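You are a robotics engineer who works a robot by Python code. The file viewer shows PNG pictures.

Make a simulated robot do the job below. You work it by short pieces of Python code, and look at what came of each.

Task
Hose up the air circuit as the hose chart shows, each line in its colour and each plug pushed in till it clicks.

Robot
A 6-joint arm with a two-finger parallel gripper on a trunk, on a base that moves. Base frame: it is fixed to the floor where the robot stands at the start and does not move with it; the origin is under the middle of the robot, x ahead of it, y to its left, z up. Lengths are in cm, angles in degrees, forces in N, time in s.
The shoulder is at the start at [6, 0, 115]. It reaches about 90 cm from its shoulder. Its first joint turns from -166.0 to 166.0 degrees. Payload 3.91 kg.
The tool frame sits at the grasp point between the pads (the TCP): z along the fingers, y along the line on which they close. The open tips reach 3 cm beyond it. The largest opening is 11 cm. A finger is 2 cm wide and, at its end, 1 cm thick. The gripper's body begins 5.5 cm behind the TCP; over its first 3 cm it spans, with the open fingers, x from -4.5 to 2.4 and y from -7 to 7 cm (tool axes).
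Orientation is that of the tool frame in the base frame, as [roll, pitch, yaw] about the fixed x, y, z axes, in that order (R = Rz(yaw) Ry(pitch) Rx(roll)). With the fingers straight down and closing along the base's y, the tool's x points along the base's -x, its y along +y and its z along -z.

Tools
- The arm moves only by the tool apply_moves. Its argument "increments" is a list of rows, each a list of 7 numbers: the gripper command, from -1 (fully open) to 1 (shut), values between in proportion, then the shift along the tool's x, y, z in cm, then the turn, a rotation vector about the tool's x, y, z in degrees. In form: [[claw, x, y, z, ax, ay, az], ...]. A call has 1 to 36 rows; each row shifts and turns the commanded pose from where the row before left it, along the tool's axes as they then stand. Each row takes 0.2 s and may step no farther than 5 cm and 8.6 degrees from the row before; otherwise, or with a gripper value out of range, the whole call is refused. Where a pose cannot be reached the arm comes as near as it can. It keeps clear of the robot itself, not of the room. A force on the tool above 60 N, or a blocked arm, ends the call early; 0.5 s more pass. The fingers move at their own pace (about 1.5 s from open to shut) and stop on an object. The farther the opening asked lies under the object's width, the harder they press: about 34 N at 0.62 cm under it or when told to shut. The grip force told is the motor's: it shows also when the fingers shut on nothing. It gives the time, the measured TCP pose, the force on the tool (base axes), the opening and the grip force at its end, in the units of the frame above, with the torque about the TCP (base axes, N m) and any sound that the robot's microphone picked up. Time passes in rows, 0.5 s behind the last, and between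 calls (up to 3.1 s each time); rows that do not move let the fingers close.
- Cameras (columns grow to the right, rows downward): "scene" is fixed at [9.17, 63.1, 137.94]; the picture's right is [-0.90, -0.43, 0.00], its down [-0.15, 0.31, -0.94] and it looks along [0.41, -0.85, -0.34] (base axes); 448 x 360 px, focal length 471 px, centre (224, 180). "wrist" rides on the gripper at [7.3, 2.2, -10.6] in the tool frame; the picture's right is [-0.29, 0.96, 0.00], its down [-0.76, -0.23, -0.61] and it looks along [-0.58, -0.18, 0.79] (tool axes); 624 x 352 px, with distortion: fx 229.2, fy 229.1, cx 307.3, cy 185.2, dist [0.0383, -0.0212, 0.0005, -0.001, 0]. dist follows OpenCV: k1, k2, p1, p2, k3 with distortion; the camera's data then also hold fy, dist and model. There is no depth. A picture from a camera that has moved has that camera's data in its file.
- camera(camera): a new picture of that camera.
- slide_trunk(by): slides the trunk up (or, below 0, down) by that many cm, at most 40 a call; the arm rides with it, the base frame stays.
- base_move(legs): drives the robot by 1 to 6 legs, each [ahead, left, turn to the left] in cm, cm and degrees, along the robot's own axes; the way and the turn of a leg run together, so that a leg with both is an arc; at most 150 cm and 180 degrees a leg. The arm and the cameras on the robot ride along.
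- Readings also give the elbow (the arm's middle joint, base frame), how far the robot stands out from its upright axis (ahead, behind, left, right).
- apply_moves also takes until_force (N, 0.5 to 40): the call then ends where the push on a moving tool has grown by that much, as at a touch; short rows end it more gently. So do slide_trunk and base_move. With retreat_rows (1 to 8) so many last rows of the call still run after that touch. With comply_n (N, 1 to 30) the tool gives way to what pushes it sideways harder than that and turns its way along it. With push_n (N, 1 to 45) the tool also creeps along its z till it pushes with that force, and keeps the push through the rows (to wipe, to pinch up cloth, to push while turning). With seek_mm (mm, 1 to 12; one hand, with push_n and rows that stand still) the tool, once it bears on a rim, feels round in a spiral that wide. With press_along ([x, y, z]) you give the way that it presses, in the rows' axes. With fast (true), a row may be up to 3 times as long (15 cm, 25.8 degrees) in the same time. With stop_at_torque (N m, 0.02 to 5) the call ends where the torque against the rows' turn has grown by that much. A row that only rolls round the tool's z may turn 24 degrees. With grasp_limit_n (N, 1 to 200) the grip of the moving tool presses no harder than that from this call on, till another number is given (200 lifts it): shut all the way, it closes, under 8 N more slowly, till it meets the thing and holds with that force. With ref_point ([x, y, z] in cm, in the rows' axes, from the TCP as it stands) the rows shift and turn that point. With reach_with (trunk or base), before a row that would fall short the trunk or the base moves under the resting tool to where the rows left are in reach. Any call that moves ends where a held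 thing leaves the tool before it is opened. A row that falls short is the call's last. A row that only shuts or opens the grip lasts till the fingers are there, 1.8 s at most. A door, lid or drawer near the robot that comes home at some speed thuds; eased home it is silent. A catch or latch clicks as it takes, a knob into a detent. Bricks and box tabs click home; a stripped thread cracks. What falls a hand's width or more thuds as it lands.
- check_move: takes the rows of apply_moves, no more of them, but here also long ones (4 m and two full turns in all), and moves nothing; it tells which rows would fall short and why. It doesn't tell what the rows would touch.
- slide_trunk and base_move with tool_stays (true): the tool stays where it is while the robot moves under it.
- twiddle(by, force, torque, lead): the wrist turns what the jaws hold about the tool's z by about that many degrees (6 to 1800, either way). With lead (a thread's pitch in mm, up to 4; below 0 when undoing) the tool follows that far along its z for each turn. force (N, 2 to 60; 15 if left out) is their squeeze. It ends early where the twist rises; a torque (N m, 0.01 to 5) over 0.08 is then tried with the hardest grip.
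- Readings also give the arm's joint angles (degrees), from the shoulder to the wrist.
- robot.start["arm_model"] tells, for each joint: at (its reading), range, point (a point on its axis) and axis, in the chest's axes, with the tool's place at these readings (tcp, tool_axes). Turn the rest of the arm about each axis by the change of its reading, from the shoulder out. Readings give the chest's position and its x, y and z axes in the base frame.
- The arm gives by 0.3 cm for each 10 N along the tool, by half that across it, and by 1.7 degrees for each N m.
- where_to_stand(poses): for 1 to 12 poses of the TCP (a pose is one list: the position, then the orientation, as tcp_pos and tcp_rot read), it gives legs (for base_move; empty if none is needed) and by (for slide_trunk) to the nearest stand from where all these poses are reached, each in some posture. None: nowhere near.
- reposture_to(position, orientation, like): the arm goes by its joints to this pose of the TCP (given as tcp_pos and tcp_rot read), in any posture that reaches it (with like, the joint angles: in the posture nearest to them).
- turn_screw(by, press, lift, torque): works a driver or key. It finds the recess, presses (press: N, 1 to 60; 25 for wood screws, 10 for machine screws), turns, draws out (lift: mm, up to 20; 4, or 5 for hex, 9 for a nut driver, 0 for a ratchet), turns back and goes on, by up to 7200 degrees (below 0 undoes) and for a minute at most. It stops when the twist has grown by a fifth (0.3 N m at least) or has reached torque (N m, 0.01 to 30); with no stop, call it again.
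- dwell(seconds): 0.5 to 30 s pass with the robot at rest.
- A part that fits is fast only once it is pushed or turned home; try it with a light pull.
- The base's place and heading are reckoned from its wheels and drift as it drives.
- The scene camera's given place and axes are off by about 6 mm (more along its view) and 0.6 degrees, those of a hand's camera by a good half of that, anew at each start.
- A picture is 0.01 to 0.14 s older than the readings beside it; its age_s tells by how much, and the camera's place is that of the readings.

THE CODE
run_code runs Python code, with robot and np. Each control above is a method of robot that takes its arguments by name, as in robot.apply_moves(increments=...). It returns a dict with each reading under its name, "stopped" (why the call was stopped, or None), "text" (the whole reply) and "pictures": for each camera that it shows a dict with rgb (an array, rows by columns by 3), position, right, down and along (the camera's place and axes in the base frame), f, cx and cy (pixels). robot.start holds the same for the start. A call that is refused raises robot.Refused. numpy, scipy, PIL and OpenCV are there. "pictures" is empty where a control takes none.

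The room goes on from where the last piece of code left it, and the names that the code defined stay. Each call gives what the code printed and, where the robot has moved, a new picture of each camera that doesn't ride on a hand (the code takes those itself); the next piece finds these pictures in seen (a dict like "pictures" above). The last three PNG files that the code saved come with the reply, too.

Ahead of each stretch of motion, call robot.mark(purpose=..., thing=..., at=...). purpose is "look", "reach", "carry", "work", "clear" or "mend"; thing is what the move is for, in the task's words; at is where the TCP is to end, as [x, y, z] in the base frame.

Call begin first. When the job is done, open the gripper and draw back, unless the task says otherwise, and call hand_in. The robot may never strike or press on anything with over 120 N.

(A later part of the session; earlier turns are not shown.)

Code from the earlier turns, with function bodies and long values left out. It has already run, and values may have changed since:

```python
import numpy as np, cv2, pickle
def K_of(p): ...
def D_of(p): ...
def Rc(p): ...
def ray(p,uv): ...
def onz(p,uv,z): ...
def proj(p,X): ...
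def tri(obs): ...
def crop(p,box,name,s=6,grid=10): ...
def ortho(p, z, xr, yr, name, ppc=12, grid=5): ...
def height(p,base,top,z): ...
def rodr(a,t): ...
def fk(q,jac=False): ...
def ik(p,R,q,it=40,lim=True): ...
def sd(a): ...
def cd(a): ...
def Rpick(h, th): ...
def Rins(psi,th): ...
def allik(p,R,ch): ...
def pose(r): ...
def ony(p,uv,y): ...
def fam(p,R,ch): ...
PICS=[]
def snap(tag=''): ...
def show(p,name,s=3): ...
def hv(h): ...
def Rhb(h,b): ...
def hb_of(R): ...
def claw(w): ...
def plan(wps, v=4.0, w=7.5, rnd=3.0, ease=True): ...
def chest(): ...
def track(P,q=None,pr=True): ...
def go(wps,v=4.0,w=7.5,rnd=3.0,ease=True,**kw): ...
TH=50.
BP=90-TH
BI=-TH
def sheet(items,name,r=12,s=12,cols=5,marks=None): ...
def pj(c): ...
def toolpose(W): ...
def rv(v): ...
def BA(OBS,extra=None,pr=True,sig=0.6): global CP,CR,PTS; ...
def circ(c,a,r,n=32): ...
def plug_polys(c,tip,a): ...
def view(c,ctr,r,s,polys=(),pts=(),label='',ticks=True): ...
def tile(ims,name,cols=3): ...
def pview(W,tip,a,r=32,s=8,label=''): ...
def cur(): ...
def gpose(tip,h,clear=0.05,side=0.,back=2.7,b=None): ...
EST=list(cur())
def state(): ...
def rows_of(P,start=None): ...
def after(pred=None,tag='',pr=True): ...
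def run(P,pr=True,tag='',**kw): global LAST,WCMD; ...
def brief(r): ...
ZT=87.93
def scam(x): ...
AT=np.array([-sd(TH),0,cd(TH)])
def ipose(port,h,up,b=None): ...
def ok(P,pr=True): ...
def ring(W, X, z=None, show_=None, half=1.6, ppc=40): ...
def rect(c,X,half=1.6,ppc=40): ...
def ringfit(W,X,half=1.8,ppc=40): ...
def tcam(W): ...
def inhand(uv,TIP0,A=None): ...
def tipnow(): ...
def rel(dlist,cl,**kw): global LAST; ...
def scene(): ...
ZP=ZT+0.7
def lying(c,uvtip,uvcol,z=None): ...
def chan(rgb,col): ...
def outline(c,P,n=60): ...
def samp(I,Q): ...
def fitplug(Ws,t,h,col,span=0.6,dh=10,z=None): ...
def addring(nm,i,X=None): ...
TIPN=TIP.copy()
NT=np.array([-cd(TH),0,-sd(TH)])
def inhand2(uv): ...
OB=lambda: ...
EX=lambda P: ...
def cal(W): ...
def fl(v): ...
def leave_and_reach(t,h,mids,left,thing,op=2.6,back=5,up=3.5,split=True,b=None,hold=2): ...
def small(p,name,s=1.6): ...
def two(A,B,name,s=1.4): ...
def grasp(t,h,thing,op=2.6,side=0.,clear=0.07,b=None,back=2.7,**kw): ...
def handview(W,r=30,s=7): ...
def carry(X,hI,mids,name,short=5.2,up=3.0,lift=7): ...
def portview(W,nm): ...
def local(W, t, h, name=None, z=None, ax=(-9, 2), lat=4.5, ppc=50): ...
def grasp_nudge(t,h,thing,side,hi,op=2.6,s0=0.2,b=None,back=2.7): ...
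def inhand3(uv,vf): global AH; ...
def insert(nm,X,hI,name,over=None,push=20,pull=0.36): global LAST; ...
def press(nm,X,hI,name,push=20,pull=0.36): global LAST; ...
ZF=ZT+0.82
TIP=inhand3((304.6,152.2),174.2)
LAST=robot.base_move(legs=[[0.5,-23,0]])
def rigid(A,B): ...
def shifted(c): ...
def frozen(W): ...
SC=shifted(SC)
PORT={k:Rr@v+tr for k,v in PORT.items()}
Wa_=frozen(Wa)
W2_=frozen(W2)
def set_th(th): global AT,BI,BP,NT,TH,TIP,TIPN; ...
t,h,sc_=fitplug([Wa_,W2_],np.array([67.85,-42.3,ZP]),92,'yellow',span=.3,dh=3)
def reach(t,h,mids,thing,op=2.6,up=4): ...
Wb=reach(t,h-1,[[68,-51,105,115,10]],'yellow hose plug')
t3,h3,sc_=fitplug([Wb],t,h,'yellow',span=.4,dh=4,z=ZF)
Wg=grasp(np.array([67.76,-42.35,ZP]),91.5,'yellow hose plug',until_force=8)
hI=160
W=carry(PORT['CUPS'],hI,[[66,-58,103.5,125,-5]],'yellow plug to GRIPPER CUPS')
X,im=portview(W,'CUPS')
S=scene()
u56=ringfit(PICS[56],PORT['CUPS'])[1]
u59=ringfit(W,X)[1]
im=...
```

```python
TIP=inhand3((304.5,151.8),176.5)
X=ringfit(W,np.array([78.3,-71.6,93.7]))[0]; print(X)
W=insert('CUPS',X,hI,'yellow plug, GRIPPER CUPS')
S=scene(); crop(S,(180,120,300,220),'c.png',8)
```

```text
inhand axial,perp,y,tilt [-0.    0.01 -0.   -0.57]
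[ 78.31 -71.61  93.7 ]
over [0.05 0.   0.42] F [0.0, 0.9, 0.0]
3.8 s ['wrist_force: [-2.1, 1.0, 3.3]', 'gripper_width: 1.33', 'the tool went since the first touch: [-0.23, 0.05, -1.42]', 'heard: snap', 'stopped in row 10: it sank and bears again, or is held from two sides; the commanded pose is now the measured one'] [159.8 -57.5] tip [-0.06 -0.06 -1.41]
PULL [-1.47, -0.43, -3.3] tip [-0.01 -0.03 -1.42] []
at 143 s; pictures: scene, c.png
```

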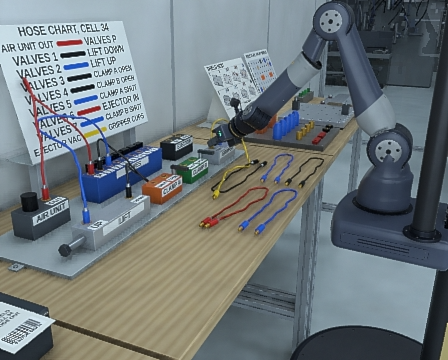

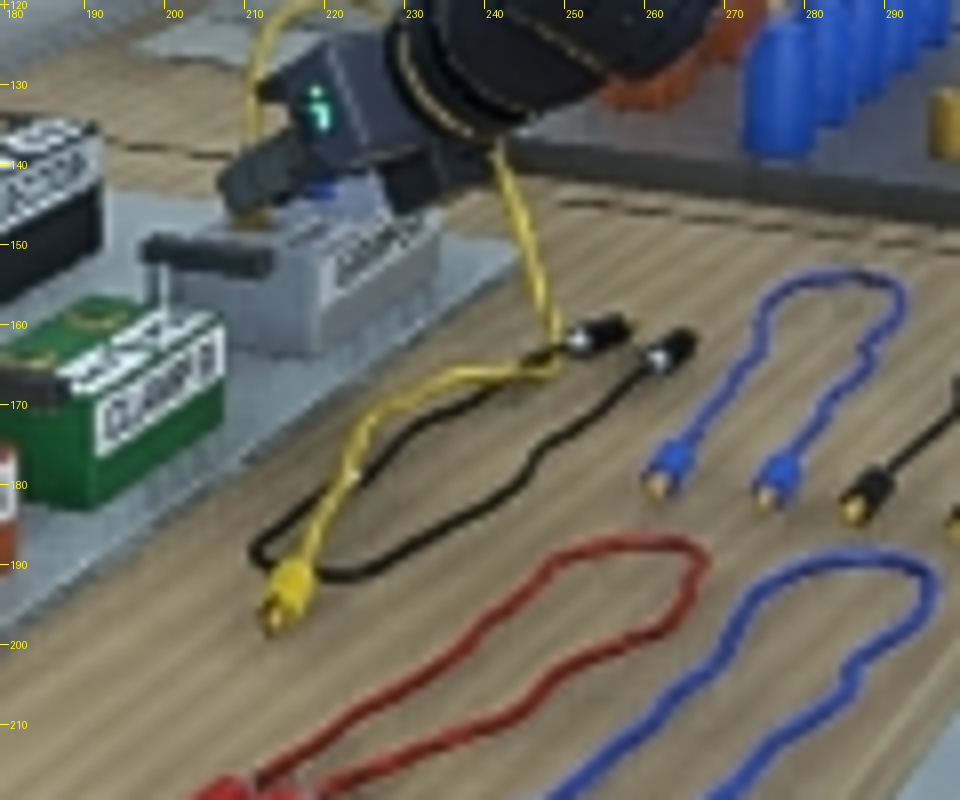

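```python
t,h,L=lying(S,(213.7,197.5),(217.5,188.8)); print(t,h,L)
t=np.array([63.2,-43.3,ZP]) if np.linalg.norm(t[:2]-[63.2,-43.3])>2 else t
set_th(50)
Wa,Wb=leave_and_reach(t,h,[[64,-60,104,130,-10]],'yellow plug in GRIPPER CUPS','other plug of yellow hose',up=4)
t3,h3,sc_=fitplug([Wb],t,h,'yellow',span=.9,dh=8,z=ZF); print(t3,h3,sc_)
two(Wa,Wb,'a.png'); tile([pview(Wb,t3,hv(h3),r=30,s=7),local(Wb,t3,h3,z=ZT+.3,ppc=38)],'c.png')
```

```text
[ 63.29 -42.75  88.63] 107.45972191120012 6.696931680543054
rows 19 err 0.02 min [ -16.   21.   82. -124.   23. -121.] max [ -5.  42. 109.  42.  72. -41.] step [ 3.  6.  3. 27.  7. 23.] end [  -9.   42.   83.   42.   70. -121.]
clock: 148.4 | wrist_force: [0.2, -0.1, 0.8] | torque: [-0.03, -0.01, 0.0] | gripper_width: 2.55 | gripper_force: 0.0 | joint angles: [-8.6, 41.1, 0.0, 83.1, 42.0, 70.4, -120.6] | hb [107.5  39.9] | stopped: None
   pic 64 est [ 65.08 -48.59  95.05] tcp [ 65.03 -48.56  95.2 ] cam [ 65.02 -48.61  95.16] pred [ 65.13 -48.6   94.92]
[ 62.99 -43.22  88.75] 106.66238144030366 0.4403079315777905
at 148 s; pictures: scene, a.png, c.png
```

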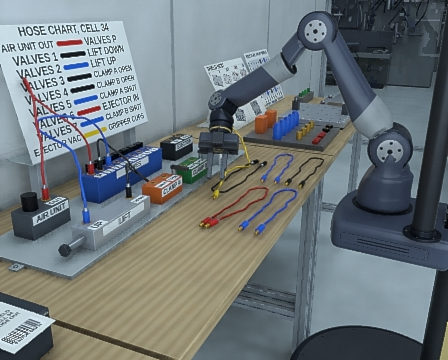

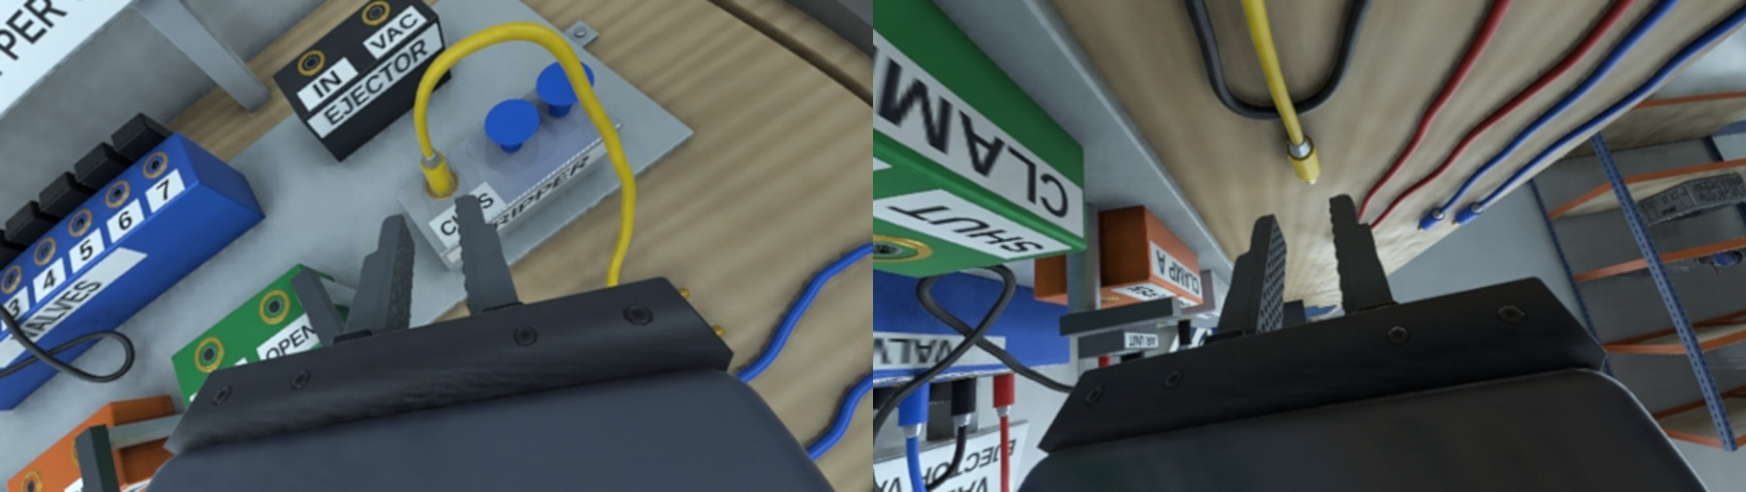

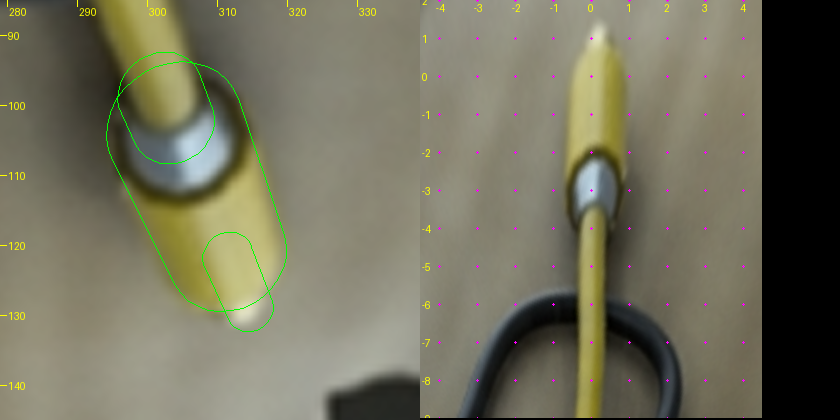

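```python
Wg=grasp(t3+0.15*hv(h3),h3,'other plug of yellow hose')
hI=158; s0=state()
P=plan([[*(s0[:3]+[0,-1.5,7]),s0[3]+3,BP-6,0],[65,-62,103,125,5,0],[71,-74,110,148,-30,0]]); ok(P)
robot.mark(purpose='carry',thing='yellow plug to EJECTOR VAC',at=fl(ipose(PORT['VAC'],hI,0)))
W=run(P); S=scene(); small(W,'a.png'); tile([handview(Wg),handview(W)],'b.png'); crop(S,(150,70,340,220),'c.png',5)
```

```text
clock: 150.4 | wrist_force: [-0.1, 1.1, 0.0] | mean force: [-0.04, -0.2, 0.13] | torque: [-0.03, 0.0, 0.02] | gripper_width: 1.34 | gripper_force: 34.0 | joint angles: [-10.0, 44.7, 0.0, 86.0, 44.6, 64.5, -123.8] | hb [106.6  39.7] | stopped: None
   pic 65 est [ 64.29 -47.52  90.98] tcp [ 64.28 -47.53  90.96] cam [ 64.32 -47.53  91.09] pred [ 64.28 -47.51  90.94]
lowest corner z 88.04289148431893
rows 13 err 0.00 min [ -10.   19.   81.  -18.   51. -142.] max [   1.   45.   86.   45.   75. -116.] step [2. 4. 2. 8. 6. 4.] end [   1.   19.   85.  -18.   51. -142.]
clock: 154.0 | wrist_force: [0.5, 0.7, -0.1] | torque: [0.05, 0.01, -0.03] | gripper_width: 1.33 | gripper_force: 34.3 | joint angles: [0.1, 18.4, 0.0, 84.9, -18.6, 51.9, -141.6] | hb [147.9 -29.7] | stopped: None
   pic 66 est [ 70.92 -73.85 110.02] tcp [ 70.79 -73.74 110.07] cam [ 70.88 -73.68 110.03] pred [ 71. -74. 110.]
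at 154 s; pictures: scene, a.png, b.png, c.png
```

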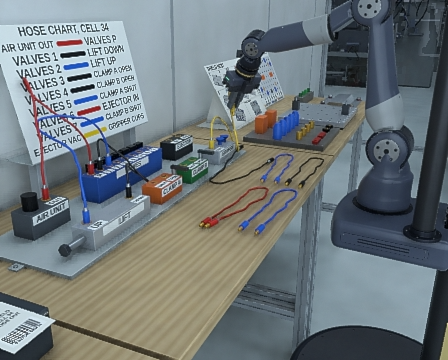

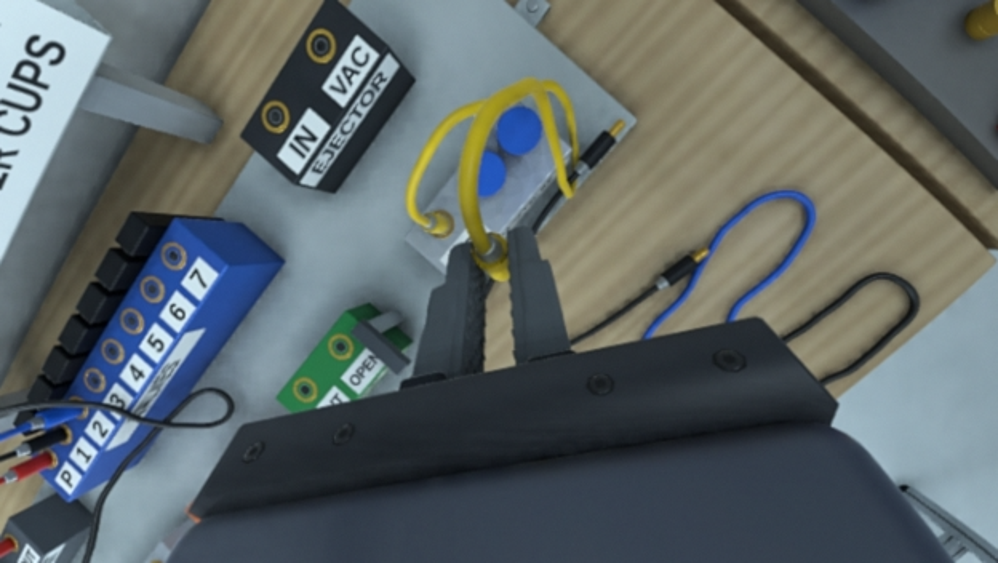

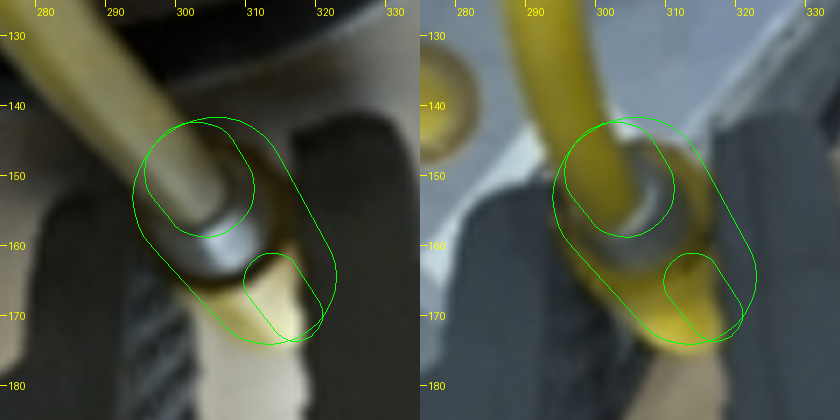

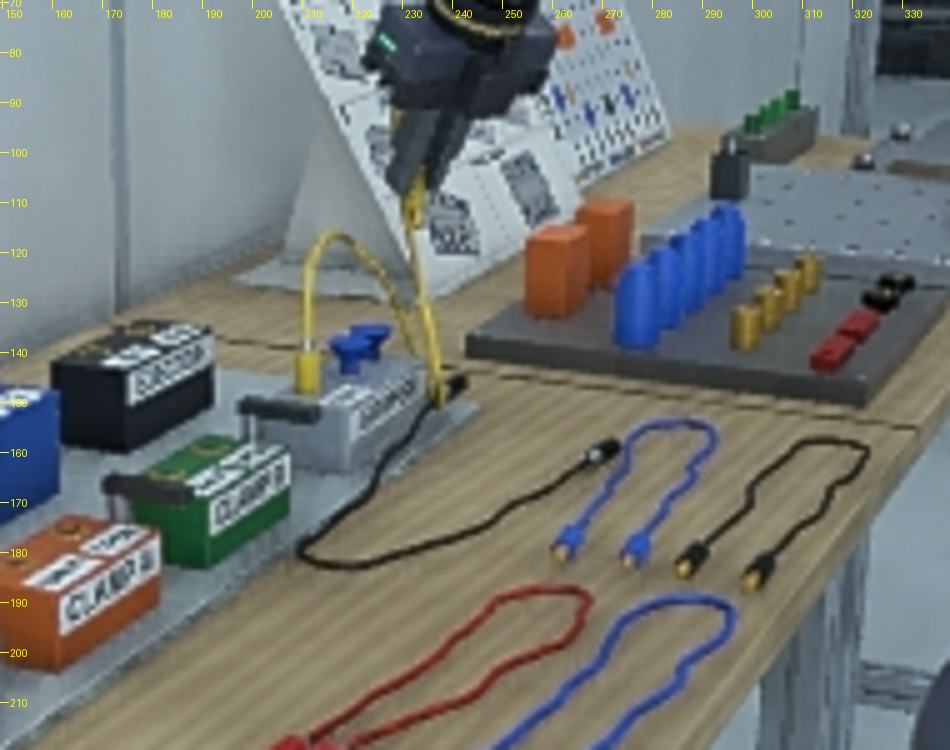

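```python
TIP=inhand3((305.7,155.7),175.2)
tilt=np.degrees(np.arctan2(AH@NT,AH@AT)); print(tilt)
def handview2(W,r=30,s=7): c=tcam(W); return view(c,(305,155),r,s,plug_polys(c,TIP,AH)+[proj(c,circ(TIP-4.25*AH,AH,.7))])
for nm in ('IN','VAC'):
    ob=[(cal(PICS[i]),ringfit(PICS[i],PORT[nm])[1]) for i in (59,63,66)]; print(nm,tri(ob))
tile([handview2(W,s=10),handview2(Wg,s=10)],'b.png')
```

```text
inhand axial,perp,y,tilt [ 0.26  0.07 -0.01 -2.68]
-2.6823682110740936
IN (array([ 93.19, -69.07,  95.04]), [array([1.3, 0.7]), array([-1. , -0.7]), array([-0.3,  0.1])])
VAC (array([ 93.4 , -75.48,  95.02]), [array([1.1, 0.9]), array([-1., -1.]), array([-0.2,  0.1])])
at 154 s; pictures: b.png
```

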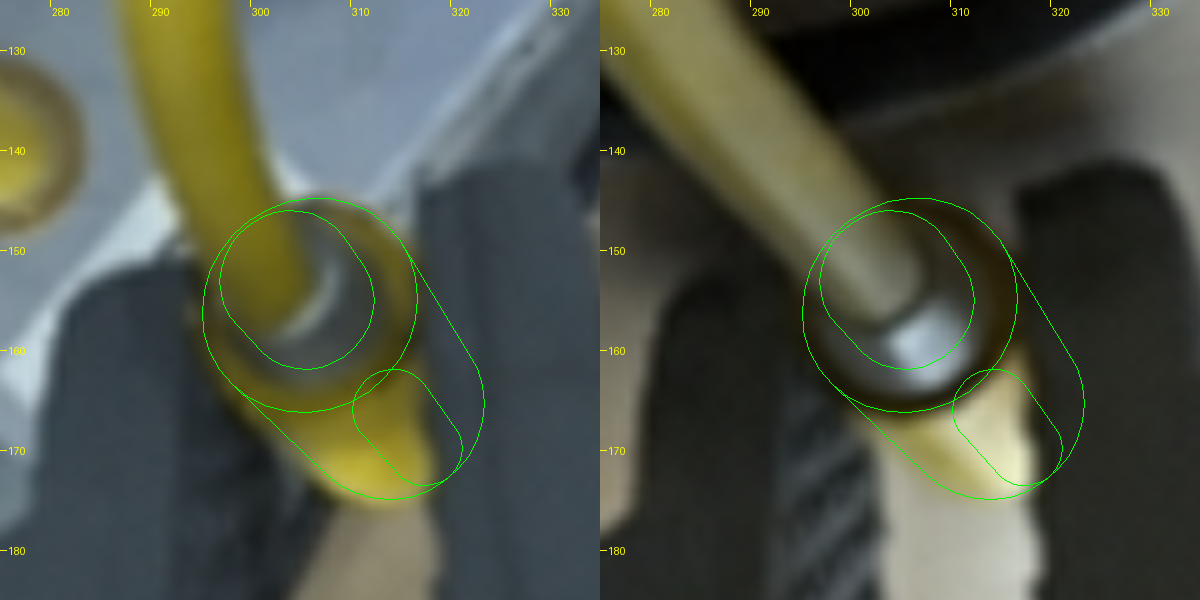

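```python
BI=-47.; PORT['VAC']=np.array([93.6,-75.5,94.85]); PORT['IN']=np.array([93.4,-69.05,94.85])
H=ipose(PORT['VAC'],hI,3.0)+5.2*hv(hI)
P=plan([[79,-74,113,155,-42,0],[*(H+[-.5,0,5]),hI,BI,0],[*H,hI,BI,0]]); ok(P)
W=run(P); S=scene(); X,im=portview(W,'VAC')
small(W,'a.png'); tile([handview2(W),im],'b.png'); crop(S,(150,70,340,220),'c.png',5)
```

```text
rows 7 err 0.00 min [  -1.   18.   71.  -36.   27. -143.] max [   0.   41.   85.  -19.   52. -132.] step [0. 5. 4. 4. 4. 4.] end [  -1.   41.   72.  -36.   27. -132.]
clock: 156.4 | wrist_force: [0.1, 0.1, -0.2] | torque: [0.03, 0.0, -0.02] | gripper_width: 1.33 | gripper_force: 33.4 | joint angles: [-1.5, 40.7, 0.0, 71.4, -35.8, 27.6, -132.4] | hb [158.1 -47. ] | stopped: None
   pic 67 est [ 86.96 -72.83 103.02] tcp [ 87.11 -72.9  103.22] cam [ 87.04 -72.83 103.08] pred [ 86.85 -72.8  102.89]
VAC ring [ 93.26 -75.44  94.85] vs [ 93.6  -75.5   94.85] r0 0.975 score 13.9
at 156 s; pictures: scene, a.png, b.png, c.png
```

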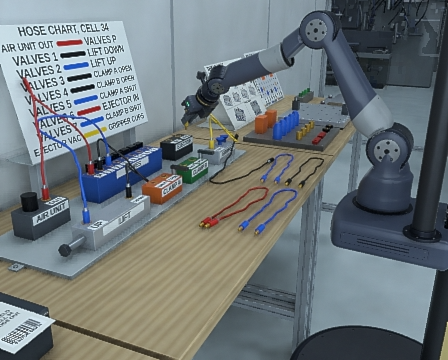

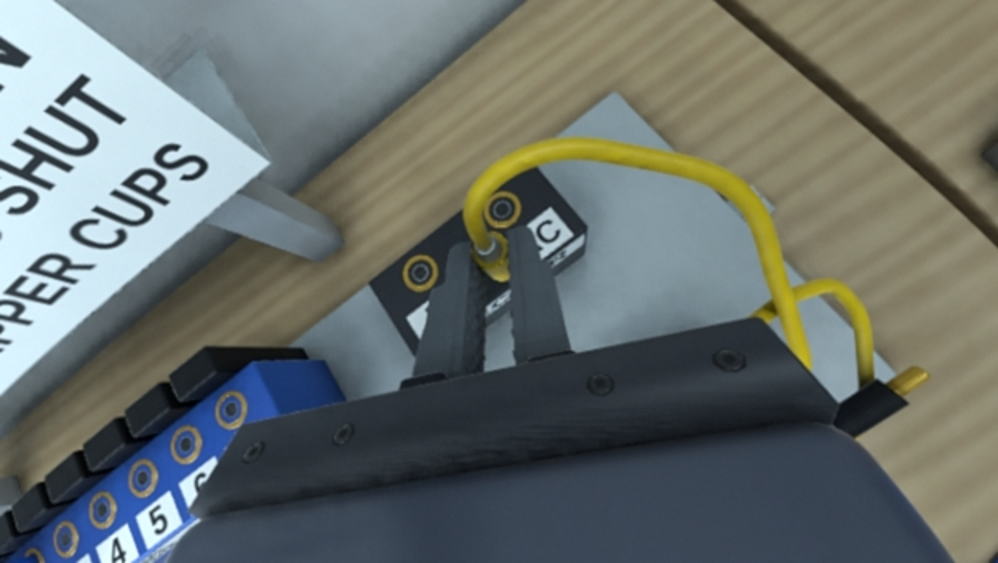

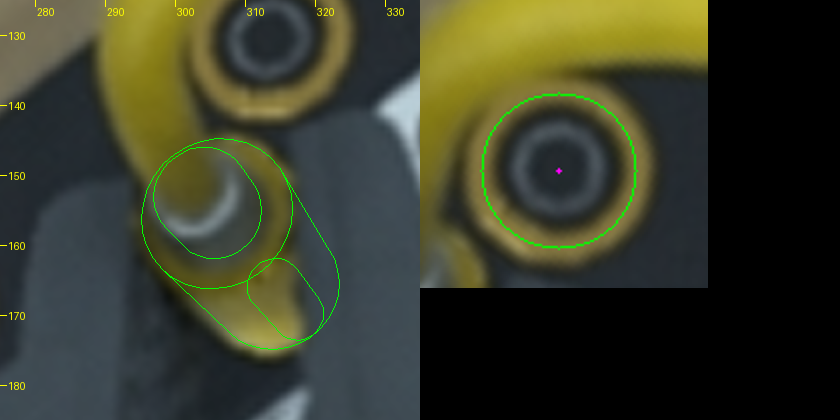

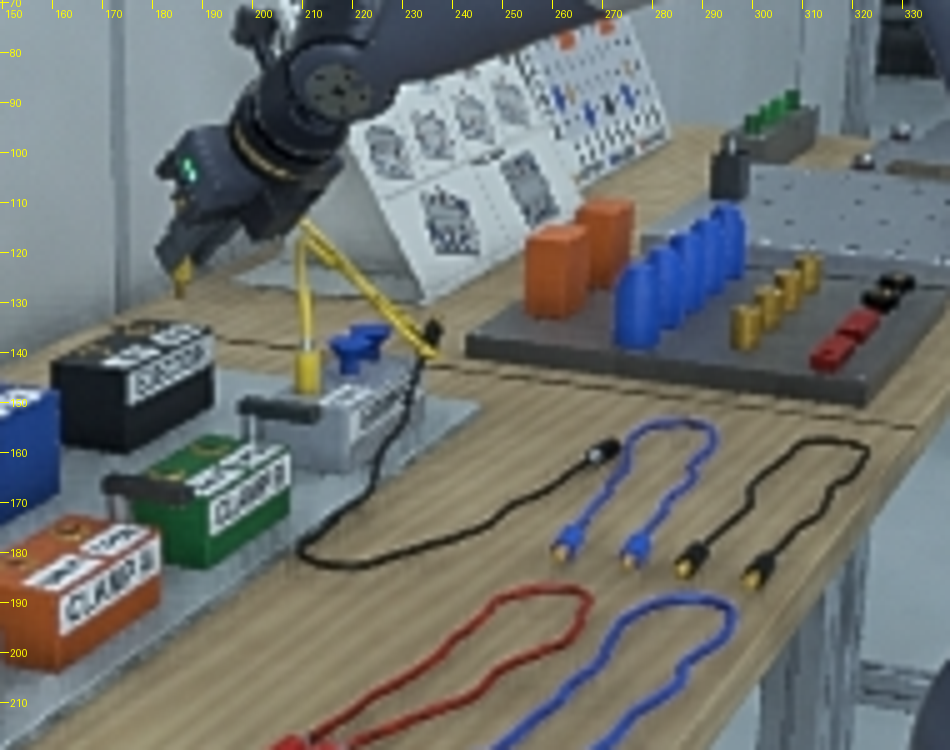

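```python
print(tri([(cal(PICS[i]),ringfit(PICS[i],PORT['VAC'])[1]) for i in (59,63,66,67)])); PORT['IN']=ringfit(W,PORT['IN'])[0]; print(PORT['IN'])
W=insert('VAC',X,hI,'yellow plug, EJECTOR VAC')
S=scene(); small(W,'a.png'); crop(S,(150,90,340,220),'c.png',5)
```

```text
(array([ 93.17, -75.43,  95.19]), [array([1.2, 0.8]), array([-0.9, -1.2]), array([0.1, 0.9]), array([-0.2, -0.6])])
[ 93.11 -69.01  94.85]
over [ 0.09 -0.07  0.41] F [-0.4, -0.2, -0.1]
3.3 s ['wrist_force: [-1.0, -0.4, 3.1]', 'gripper_width: 1.33', 'the tool went since the first touch: [-0.09, 0.06, -0.97]', 'heard: snap', 'stopped in row 10: it sank and bears again, or is held from two sides; the commanded pose is now the measured one'] [158.2 -48.9] tip [ 0.08  0.01 -1.43]
PULL [-1.66, 0.49, -3.16] tip [ 0.04 -0.01 -1.47] []
at 162 s; pictures: scene, a.png, c.png
```

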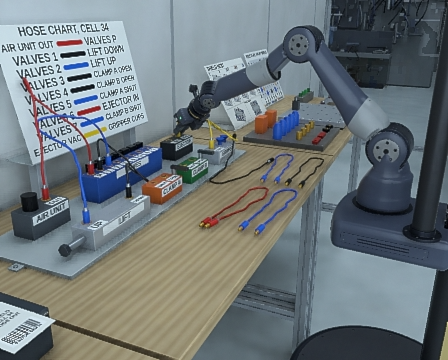

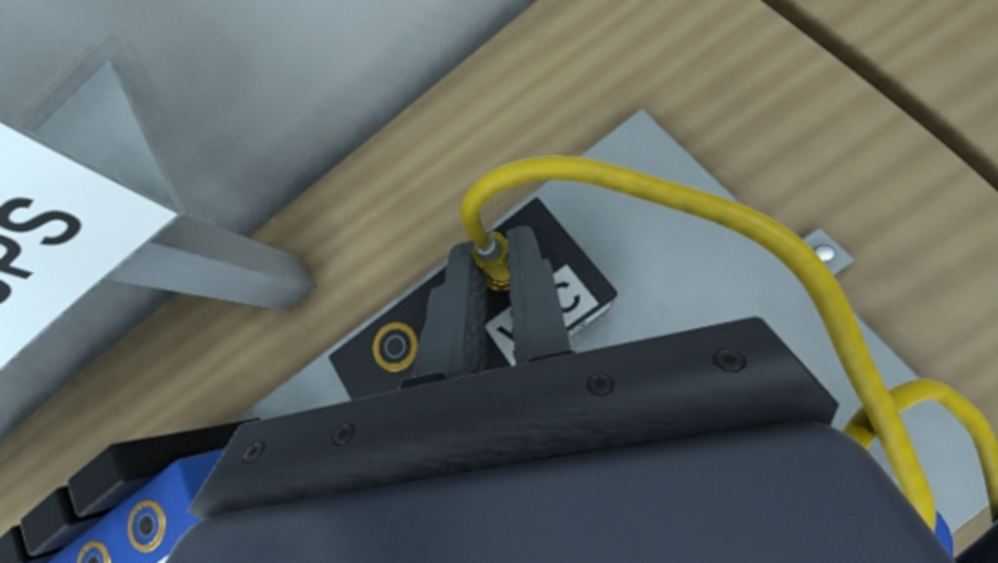

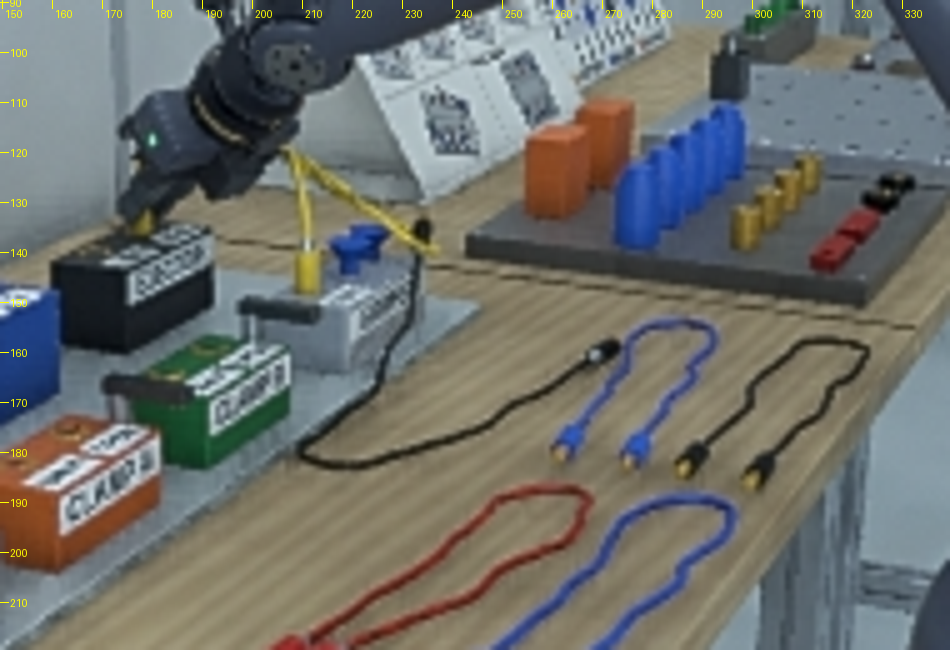

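```python
set_th(50)
t,h,L=lying(S,(200.8,224.7),(210.3,217.3)); print(t,h,L)
t,h,sc_=fitplug([S,PICS[57]],t,90,'red',span=.6,dh=4); print(t,h,sc_)
tb,hb=t,h
Wa,Wb=leave_and_reach(t-2.3*hv(h),h,[[76,-64,111,148,-25],[63,-45,104,115,15]],'yellow plug in EJECTOR VAC','red hose plug',op=1.35,up=3.5)
t3,h3,sc_=fitplug([Wb],tb,hb,'red',span=.5,dh=4,z=ZF); print(t3,h3,sc_)
S=scene()
two(Wa,Wb,'a.png'); tile([local(Wb,t3,h3,z=ZF),pview(Wb,t3,hv(h3),r=39,s=7)],'b.png')
```

```text
[ 58.27 -26.    88.63] 88.91636725763139 4.781073384652274
[ 58.   -25.86  88.63] 96.71307913958721 1.142407496654339
rows 20 err 0.00 min [ -29.   29.   64.  -39.   24. -135.] max [  0.  50.  92.  53.  80. -96.] step [ 3.  5.  4. 10.  9.  5.] end [ -29.   37.   92.   53.   49. -106.]
clock: 167.5 | wrist_force: [0.7, 0.0, 0.4] | torque: [0.0, -0.04, -0.03] | gripper_width: 1.37 | gripper_force: 0.2 | joint angles: [-28.5, 37.1, 0.0, 92.3, 53.1, 48.6, -105.9] | hb [96.6 39.8] | stopped: None
   pic 72 est [ 59.07 -34.19  94.48] tcp [ 59.23 -34.16  94.49] cam [ 59.08 -34.12  94.58] pred [ 58.99 -34.23  94.42]
[ 58.16 -25.78  88.75] 102.36269352624393 0.291213653546982
at 167 s; pictures: scene, a.png, b.png
```

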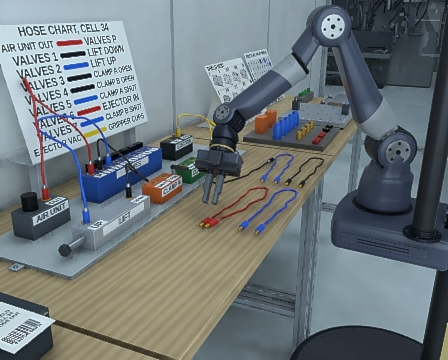

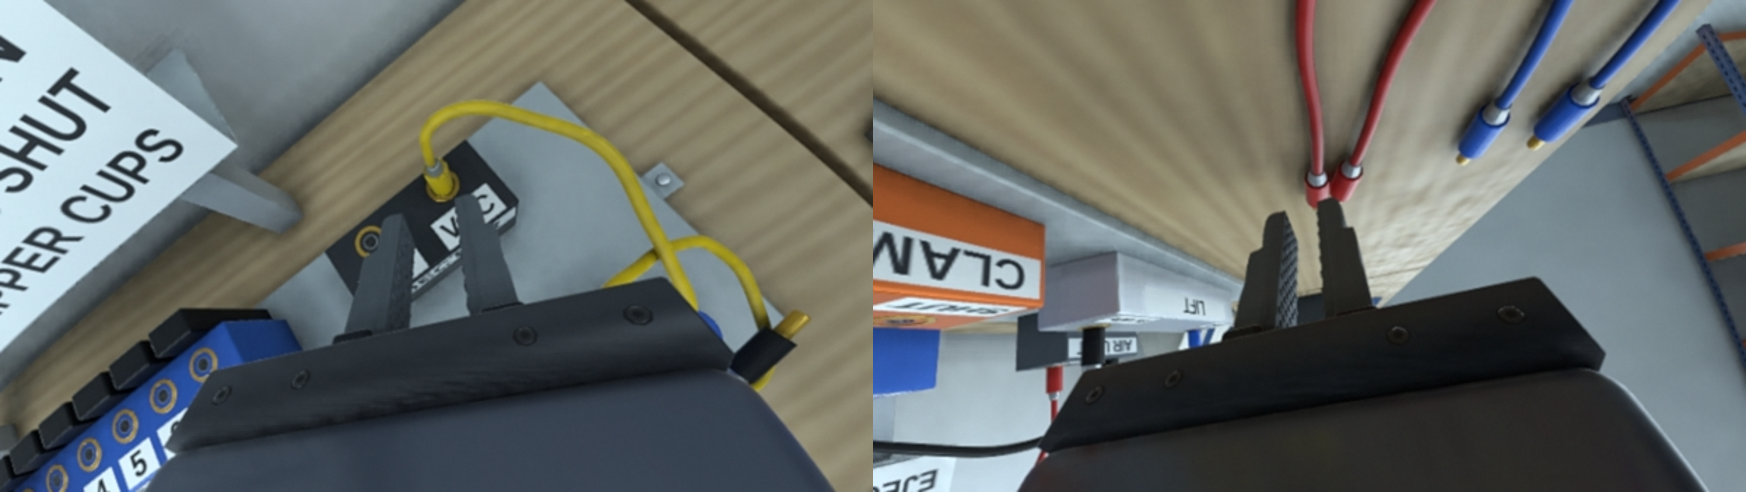

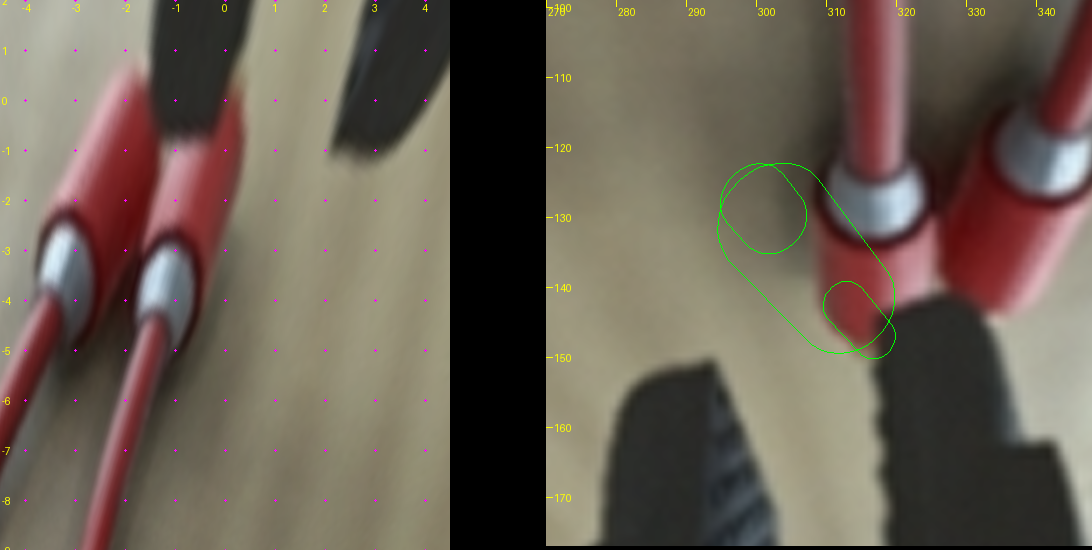

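```python
c=cal(Wb); rear=onz(c,(316.7,125.7),ZF); h=86.3; t=rear+4.25*hv(h); print(rear,t,fitplug([W2_],np.array([58,-26,ZP]),88,'red',span=.4,dh=3))
im0=local(Wb,t,h,z=ZF,ppc=36); im1=pview(Wb,t,hv(h),r=28,s=7)
robot.mark(purpose='reach',thing='red hose plug (spread its neighbour aside)',at=fl(gpose(t,h)))
seq=[(2.4,5.8,1.35,h+5),(1.3,5.25,1.35,h+.5),(.5,5.2,1.35,h),(.2,5.2,1.35,h),(.15,5.2,1.35,h),(.15,5.2,3.5,h),(.15,5.2,5.0,h),(.15,5.2,6.0,h),(.15,5.2,6.0,h)]
P=np.array([[*gpose(t,hh,clear=cl,side=0.15,back=bk),hh,BP,op] for cl,bk,op,hh in seq])
tile([im0,im1],'a.png')
```

```text
[ 57.86 -30.16  88.75] [ 58.13 -25.92  88.75] (array([ 58.11, -26.03,  88.63]), np.float64(86.7056633216718), np.float64(0.9501212912034265))
at 167 s; pictures: a.png
```

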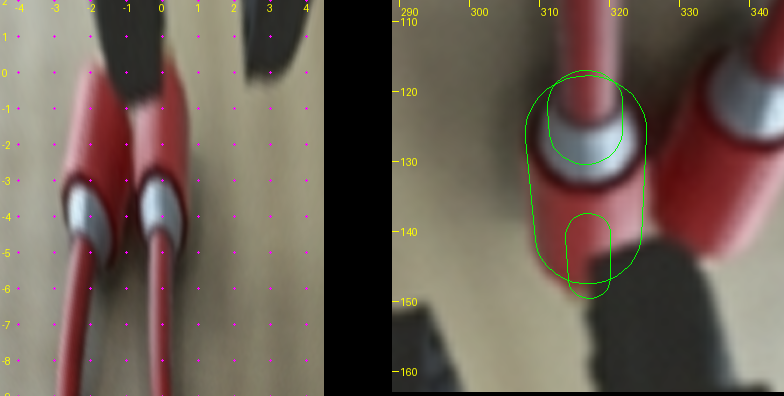

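```python
t=np.array([58.12,-25.97,ZP]); h=86.5
seq=[(2.4,5.9,1.35,h+5),(1.3,5.4,1.35,h+.5),(.5,5.35,1.35,h),(.2,5.35,1.35,h),(.15,5.35,1.35,h),(.15,5.35,3.5,h),(.15,5.35,5.0,h),(.15,5.35,6.0,h),(.15,5.35,6.0,h)]
P=np.array([[*gpose(t,hh,clear=cl,side=0.03,back=bk),hh,BP,op] for cl,bk,op,hh in seq])
W=run(P,tag='spread')
tile([local(W,t,h,z=ZF,lat=6.5,ax=(-9,2),ppc=36),view(cal(W),(320,150),66,3)],'b.png')
```

```text
clock: 170.7 | wrist_force: [-0.2, 1.7, 0.6] | mean force: [0.14, -0.02, 0.18] | torque: [0.04, 0.02, -0.06] | gripper_width: 5.98 | gripper_force: 0.1 | joint angles: [-31.9, 38.1, 0.0, 99.2, 64.4, 36.0, -108.5] | hb [86.5 39.9] | stopped: None
   pic 73 est [ 57.68 -33.27  91.  ] tcp [ 57.69 -33.33  90.97] cam [ 57.72 -33.27  90.99] pred [ 57.65 -33.23  91.02]
at 171 s; pictures: scene, b.png
```

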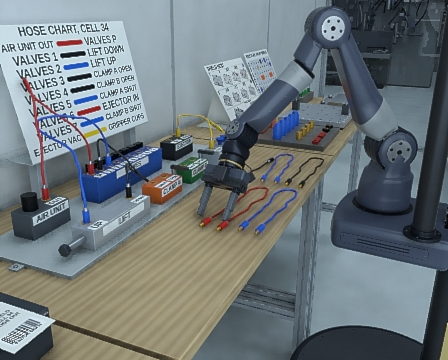

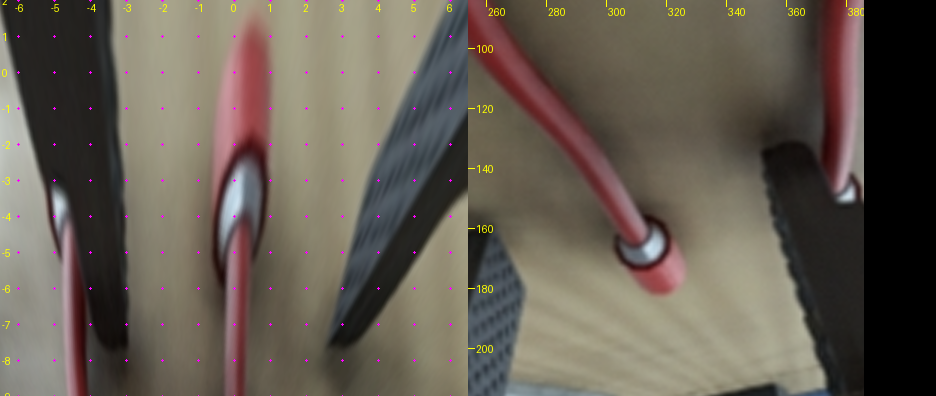

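```python
TIP=TIPN.copy()
seq=[(.15,5.35,3.6),(.15,5.3,2.6),(.15,4.4,2.6),(.12,3.3,2.6),(.07,2.8,2.6),(.07,2.8,2.6),(.07,2.8,0)]
P=np.array([[*gpose(t,h,clear=cl,side=-0.1,back=bk),h,BP,op] for cl,bk,op in seq])
Wg=run(P,tag='grip'); assert 1.15<LAST['gripper_width']<1.5
hI=177
W=carry(PORT['V6'],hI,[[63,-35,104,130,0],[71,-42,107,163,-33],[81,-49,107,175,-48]],'red plug to VALVES 6')
X,im=portview(W,'V6'); S=scene(); small(W,'a.png'); tile([handview(Wg),handview(W),im],'b.png'); crop(S,(110,90,320,250),'c.png',5)
```

```text
clock: 172.7 | wrist_force: [-0.3, -0.2, 1.0] | torque: [0.01, 0.0, 0.0] | gripper_width: 2.59 | gripper_force: 0.1 | joint angles: [-33.3, 39.2, 0.0, 97.3, 64.2, 36.1, -107.0] | stops so far: 1, the hardest at 79 N | stopped in row 5: the force on the tool passed its limit at 79 N (the readings are from after the stop); the commanded pose is now the measured one | hb [86.9 40.3] | stopped: stopped in row 5: the force on the tool passed its limit at 79 N (the readings are from after the stop); the commanded pose is now the measured one
   pic 74 est [ 57.8  -31.73  90.92] tcp [ 57.87 -31.69  90.87] cam [ 57.72 -31.76  90.96] pred None
Traceback (most recent call last):
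  File "code62", line 5, in <module>
    Wg=run(P,tag='grip'); assert 1.15<LAST['gripper_width']<1.5
                                 ^^^^^^^^^^^^^^^^^^^^^^^^^^^^^^
AssertionError
at 173 s; hardest force stop 79 N; pictures: scene
```

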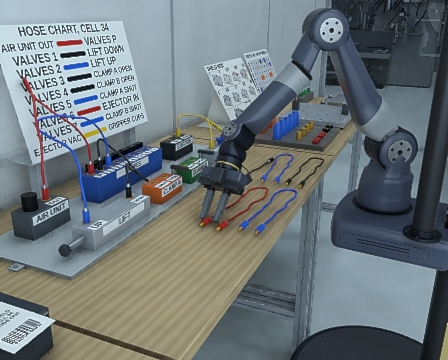

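```python
W=PICS[-1]; print('lowest corner z',EST[0][2]-3*cd(BP)-sd(BP), 'back',(t-(EST[0]+3*EST[1][:,2]))@hv(h))
tile([local(W,t,h,z=ZF,lat=6.5,ax=(-9,2),ppc=36),view(tcam(W),(315,150),50,4,plug_polys(tcam(W),TIP,AT))],'b.png'); small(W,'a.png')
```

```text
lowest corner z 87.97410519139306 back 3.829606047157694
at 173 s; pictures: b.png, a.png
```

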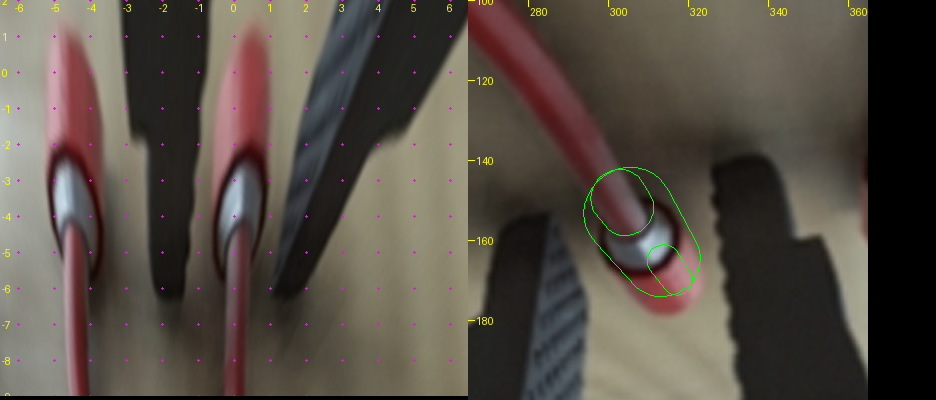

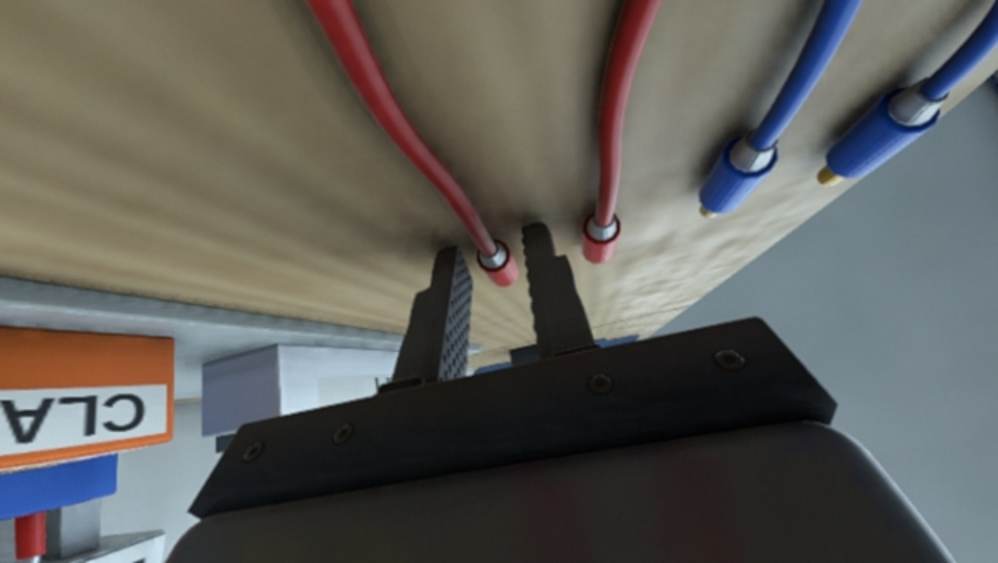

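```python
def close_here(tag='grip'):
    s_=state(); s_[5]=0; W=run(np.array([s_]),tag=tag); print('lowest corner z',EST[0][2]-3*cd(s_[4])-sd(s_[4]))
    if not 1.15<LAST['gripper_width']<1.5: raise Exception('bad grip')
    return W
robot.mark(purpose='mend',thing='red hose plug',at=fl(gpose(t,h)))
seq=[(.55,3.85),(.65,3.2),(.55,2.75),(.3,2.7),(.18,2.7),(.1,2.7)]
P=np.array([[*gpose(t,h,clear=cl,side=-0.1,back=bk),h,BP,2.6] for cl,bk in seq])
run(P,until_force=4)
robot.mark(purpose='reach',thing='red hose plug',at=fl(gpose(t,h)))
Wg=close_here()
hI=177
W=carry(PORT['V6'],hI,[[63,-35,104,130,0],[71,-42,107,163,-33],[81,-49,107,175,-48]],'red plug to VALVES 6')
X,im=portview(W,'V6'); S=scene(); small(W,'a.png'); tile([handview(Wg),handview(W),im],'b.png'); crop(S,(110,90,320,250),'c.png',5)
```

```text
clock: 174.2 | wrist_force: [-0.4, 0.2, 0.4] | torque: [0.01, -0.01, 0.03] | gripper_width: 2.59 | gripper_force: 0.0 | joint angles: [-34.5, 39.8, 0.0, 96.0, 63.7, 35.4, -104.9] | stops so far: 1, the hardest at 79 N | hb [86.4 40.2] | stopped: None
   pic 75 est [ 57.92 -30.63  90.97] tcp [ 57.85 -30.72  91.  ] cam [ 57.95 -30.62  90.96] pred [ 57.94 -30.6   90.97]
clock: 175.0 | wrist_force: [-0.1, -0.3, -0.1] | torque: [-0.03, 0.0, -0.04] | gripper_width: 1.34 | gripper_force: 33.8 | joint angles: [-34.6, 39.7, 0.0, 96.0, 63.5, 35.4, -104.6] | stops so far: 1, the hardest at 79 N | hb [86.6 40.1] | stopped: None
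   pic 76 est [ 57.89 -30.64  90.99] tcp [ 57.82 -30.69  91.02] cam [ 57.92 -30.6   90.98] pred [ 57.92 -30.63  90.97]
lowest corner z 88.04850875461673
rows 20 err 0.01 min [ -40.   31.   62.  -43.   26. -125.] max [-22.  40.  96.  64.  79. -81.] step [ 4.  4.  5. 13.  8. 11.] end [ -22.   40.   73.  -43.   26. -125.]
clock: 179.6 | wrist_force: [-0.5, 0.8, -0.3] | torque: [0.02, -0.03, -0.01] | gripper_width: 1.34 | gripper_force: 34.2 | joint angles: [-22.1, 40.1, 0.0, 73.1, -44.1, 25.9, -123.3] | stops so far: 1, the hardest at 79 N | hb [176.9 -49.8] | stopped: None
   pic 77 est [ 84.99 -50.12 103.4 ] tcp [ 85.   -50.04 103.53] cam [ 84.99 -50.21 103.28] pred [ 85.19 -50.43 103.67]
V6 ring [ 92.36 -50.7   95.99] vs [ 92.62 -50.81  95.99] r0 0.775 score 6.8
at 181 s; pictures: scene, a.png, b.png, c.png
```

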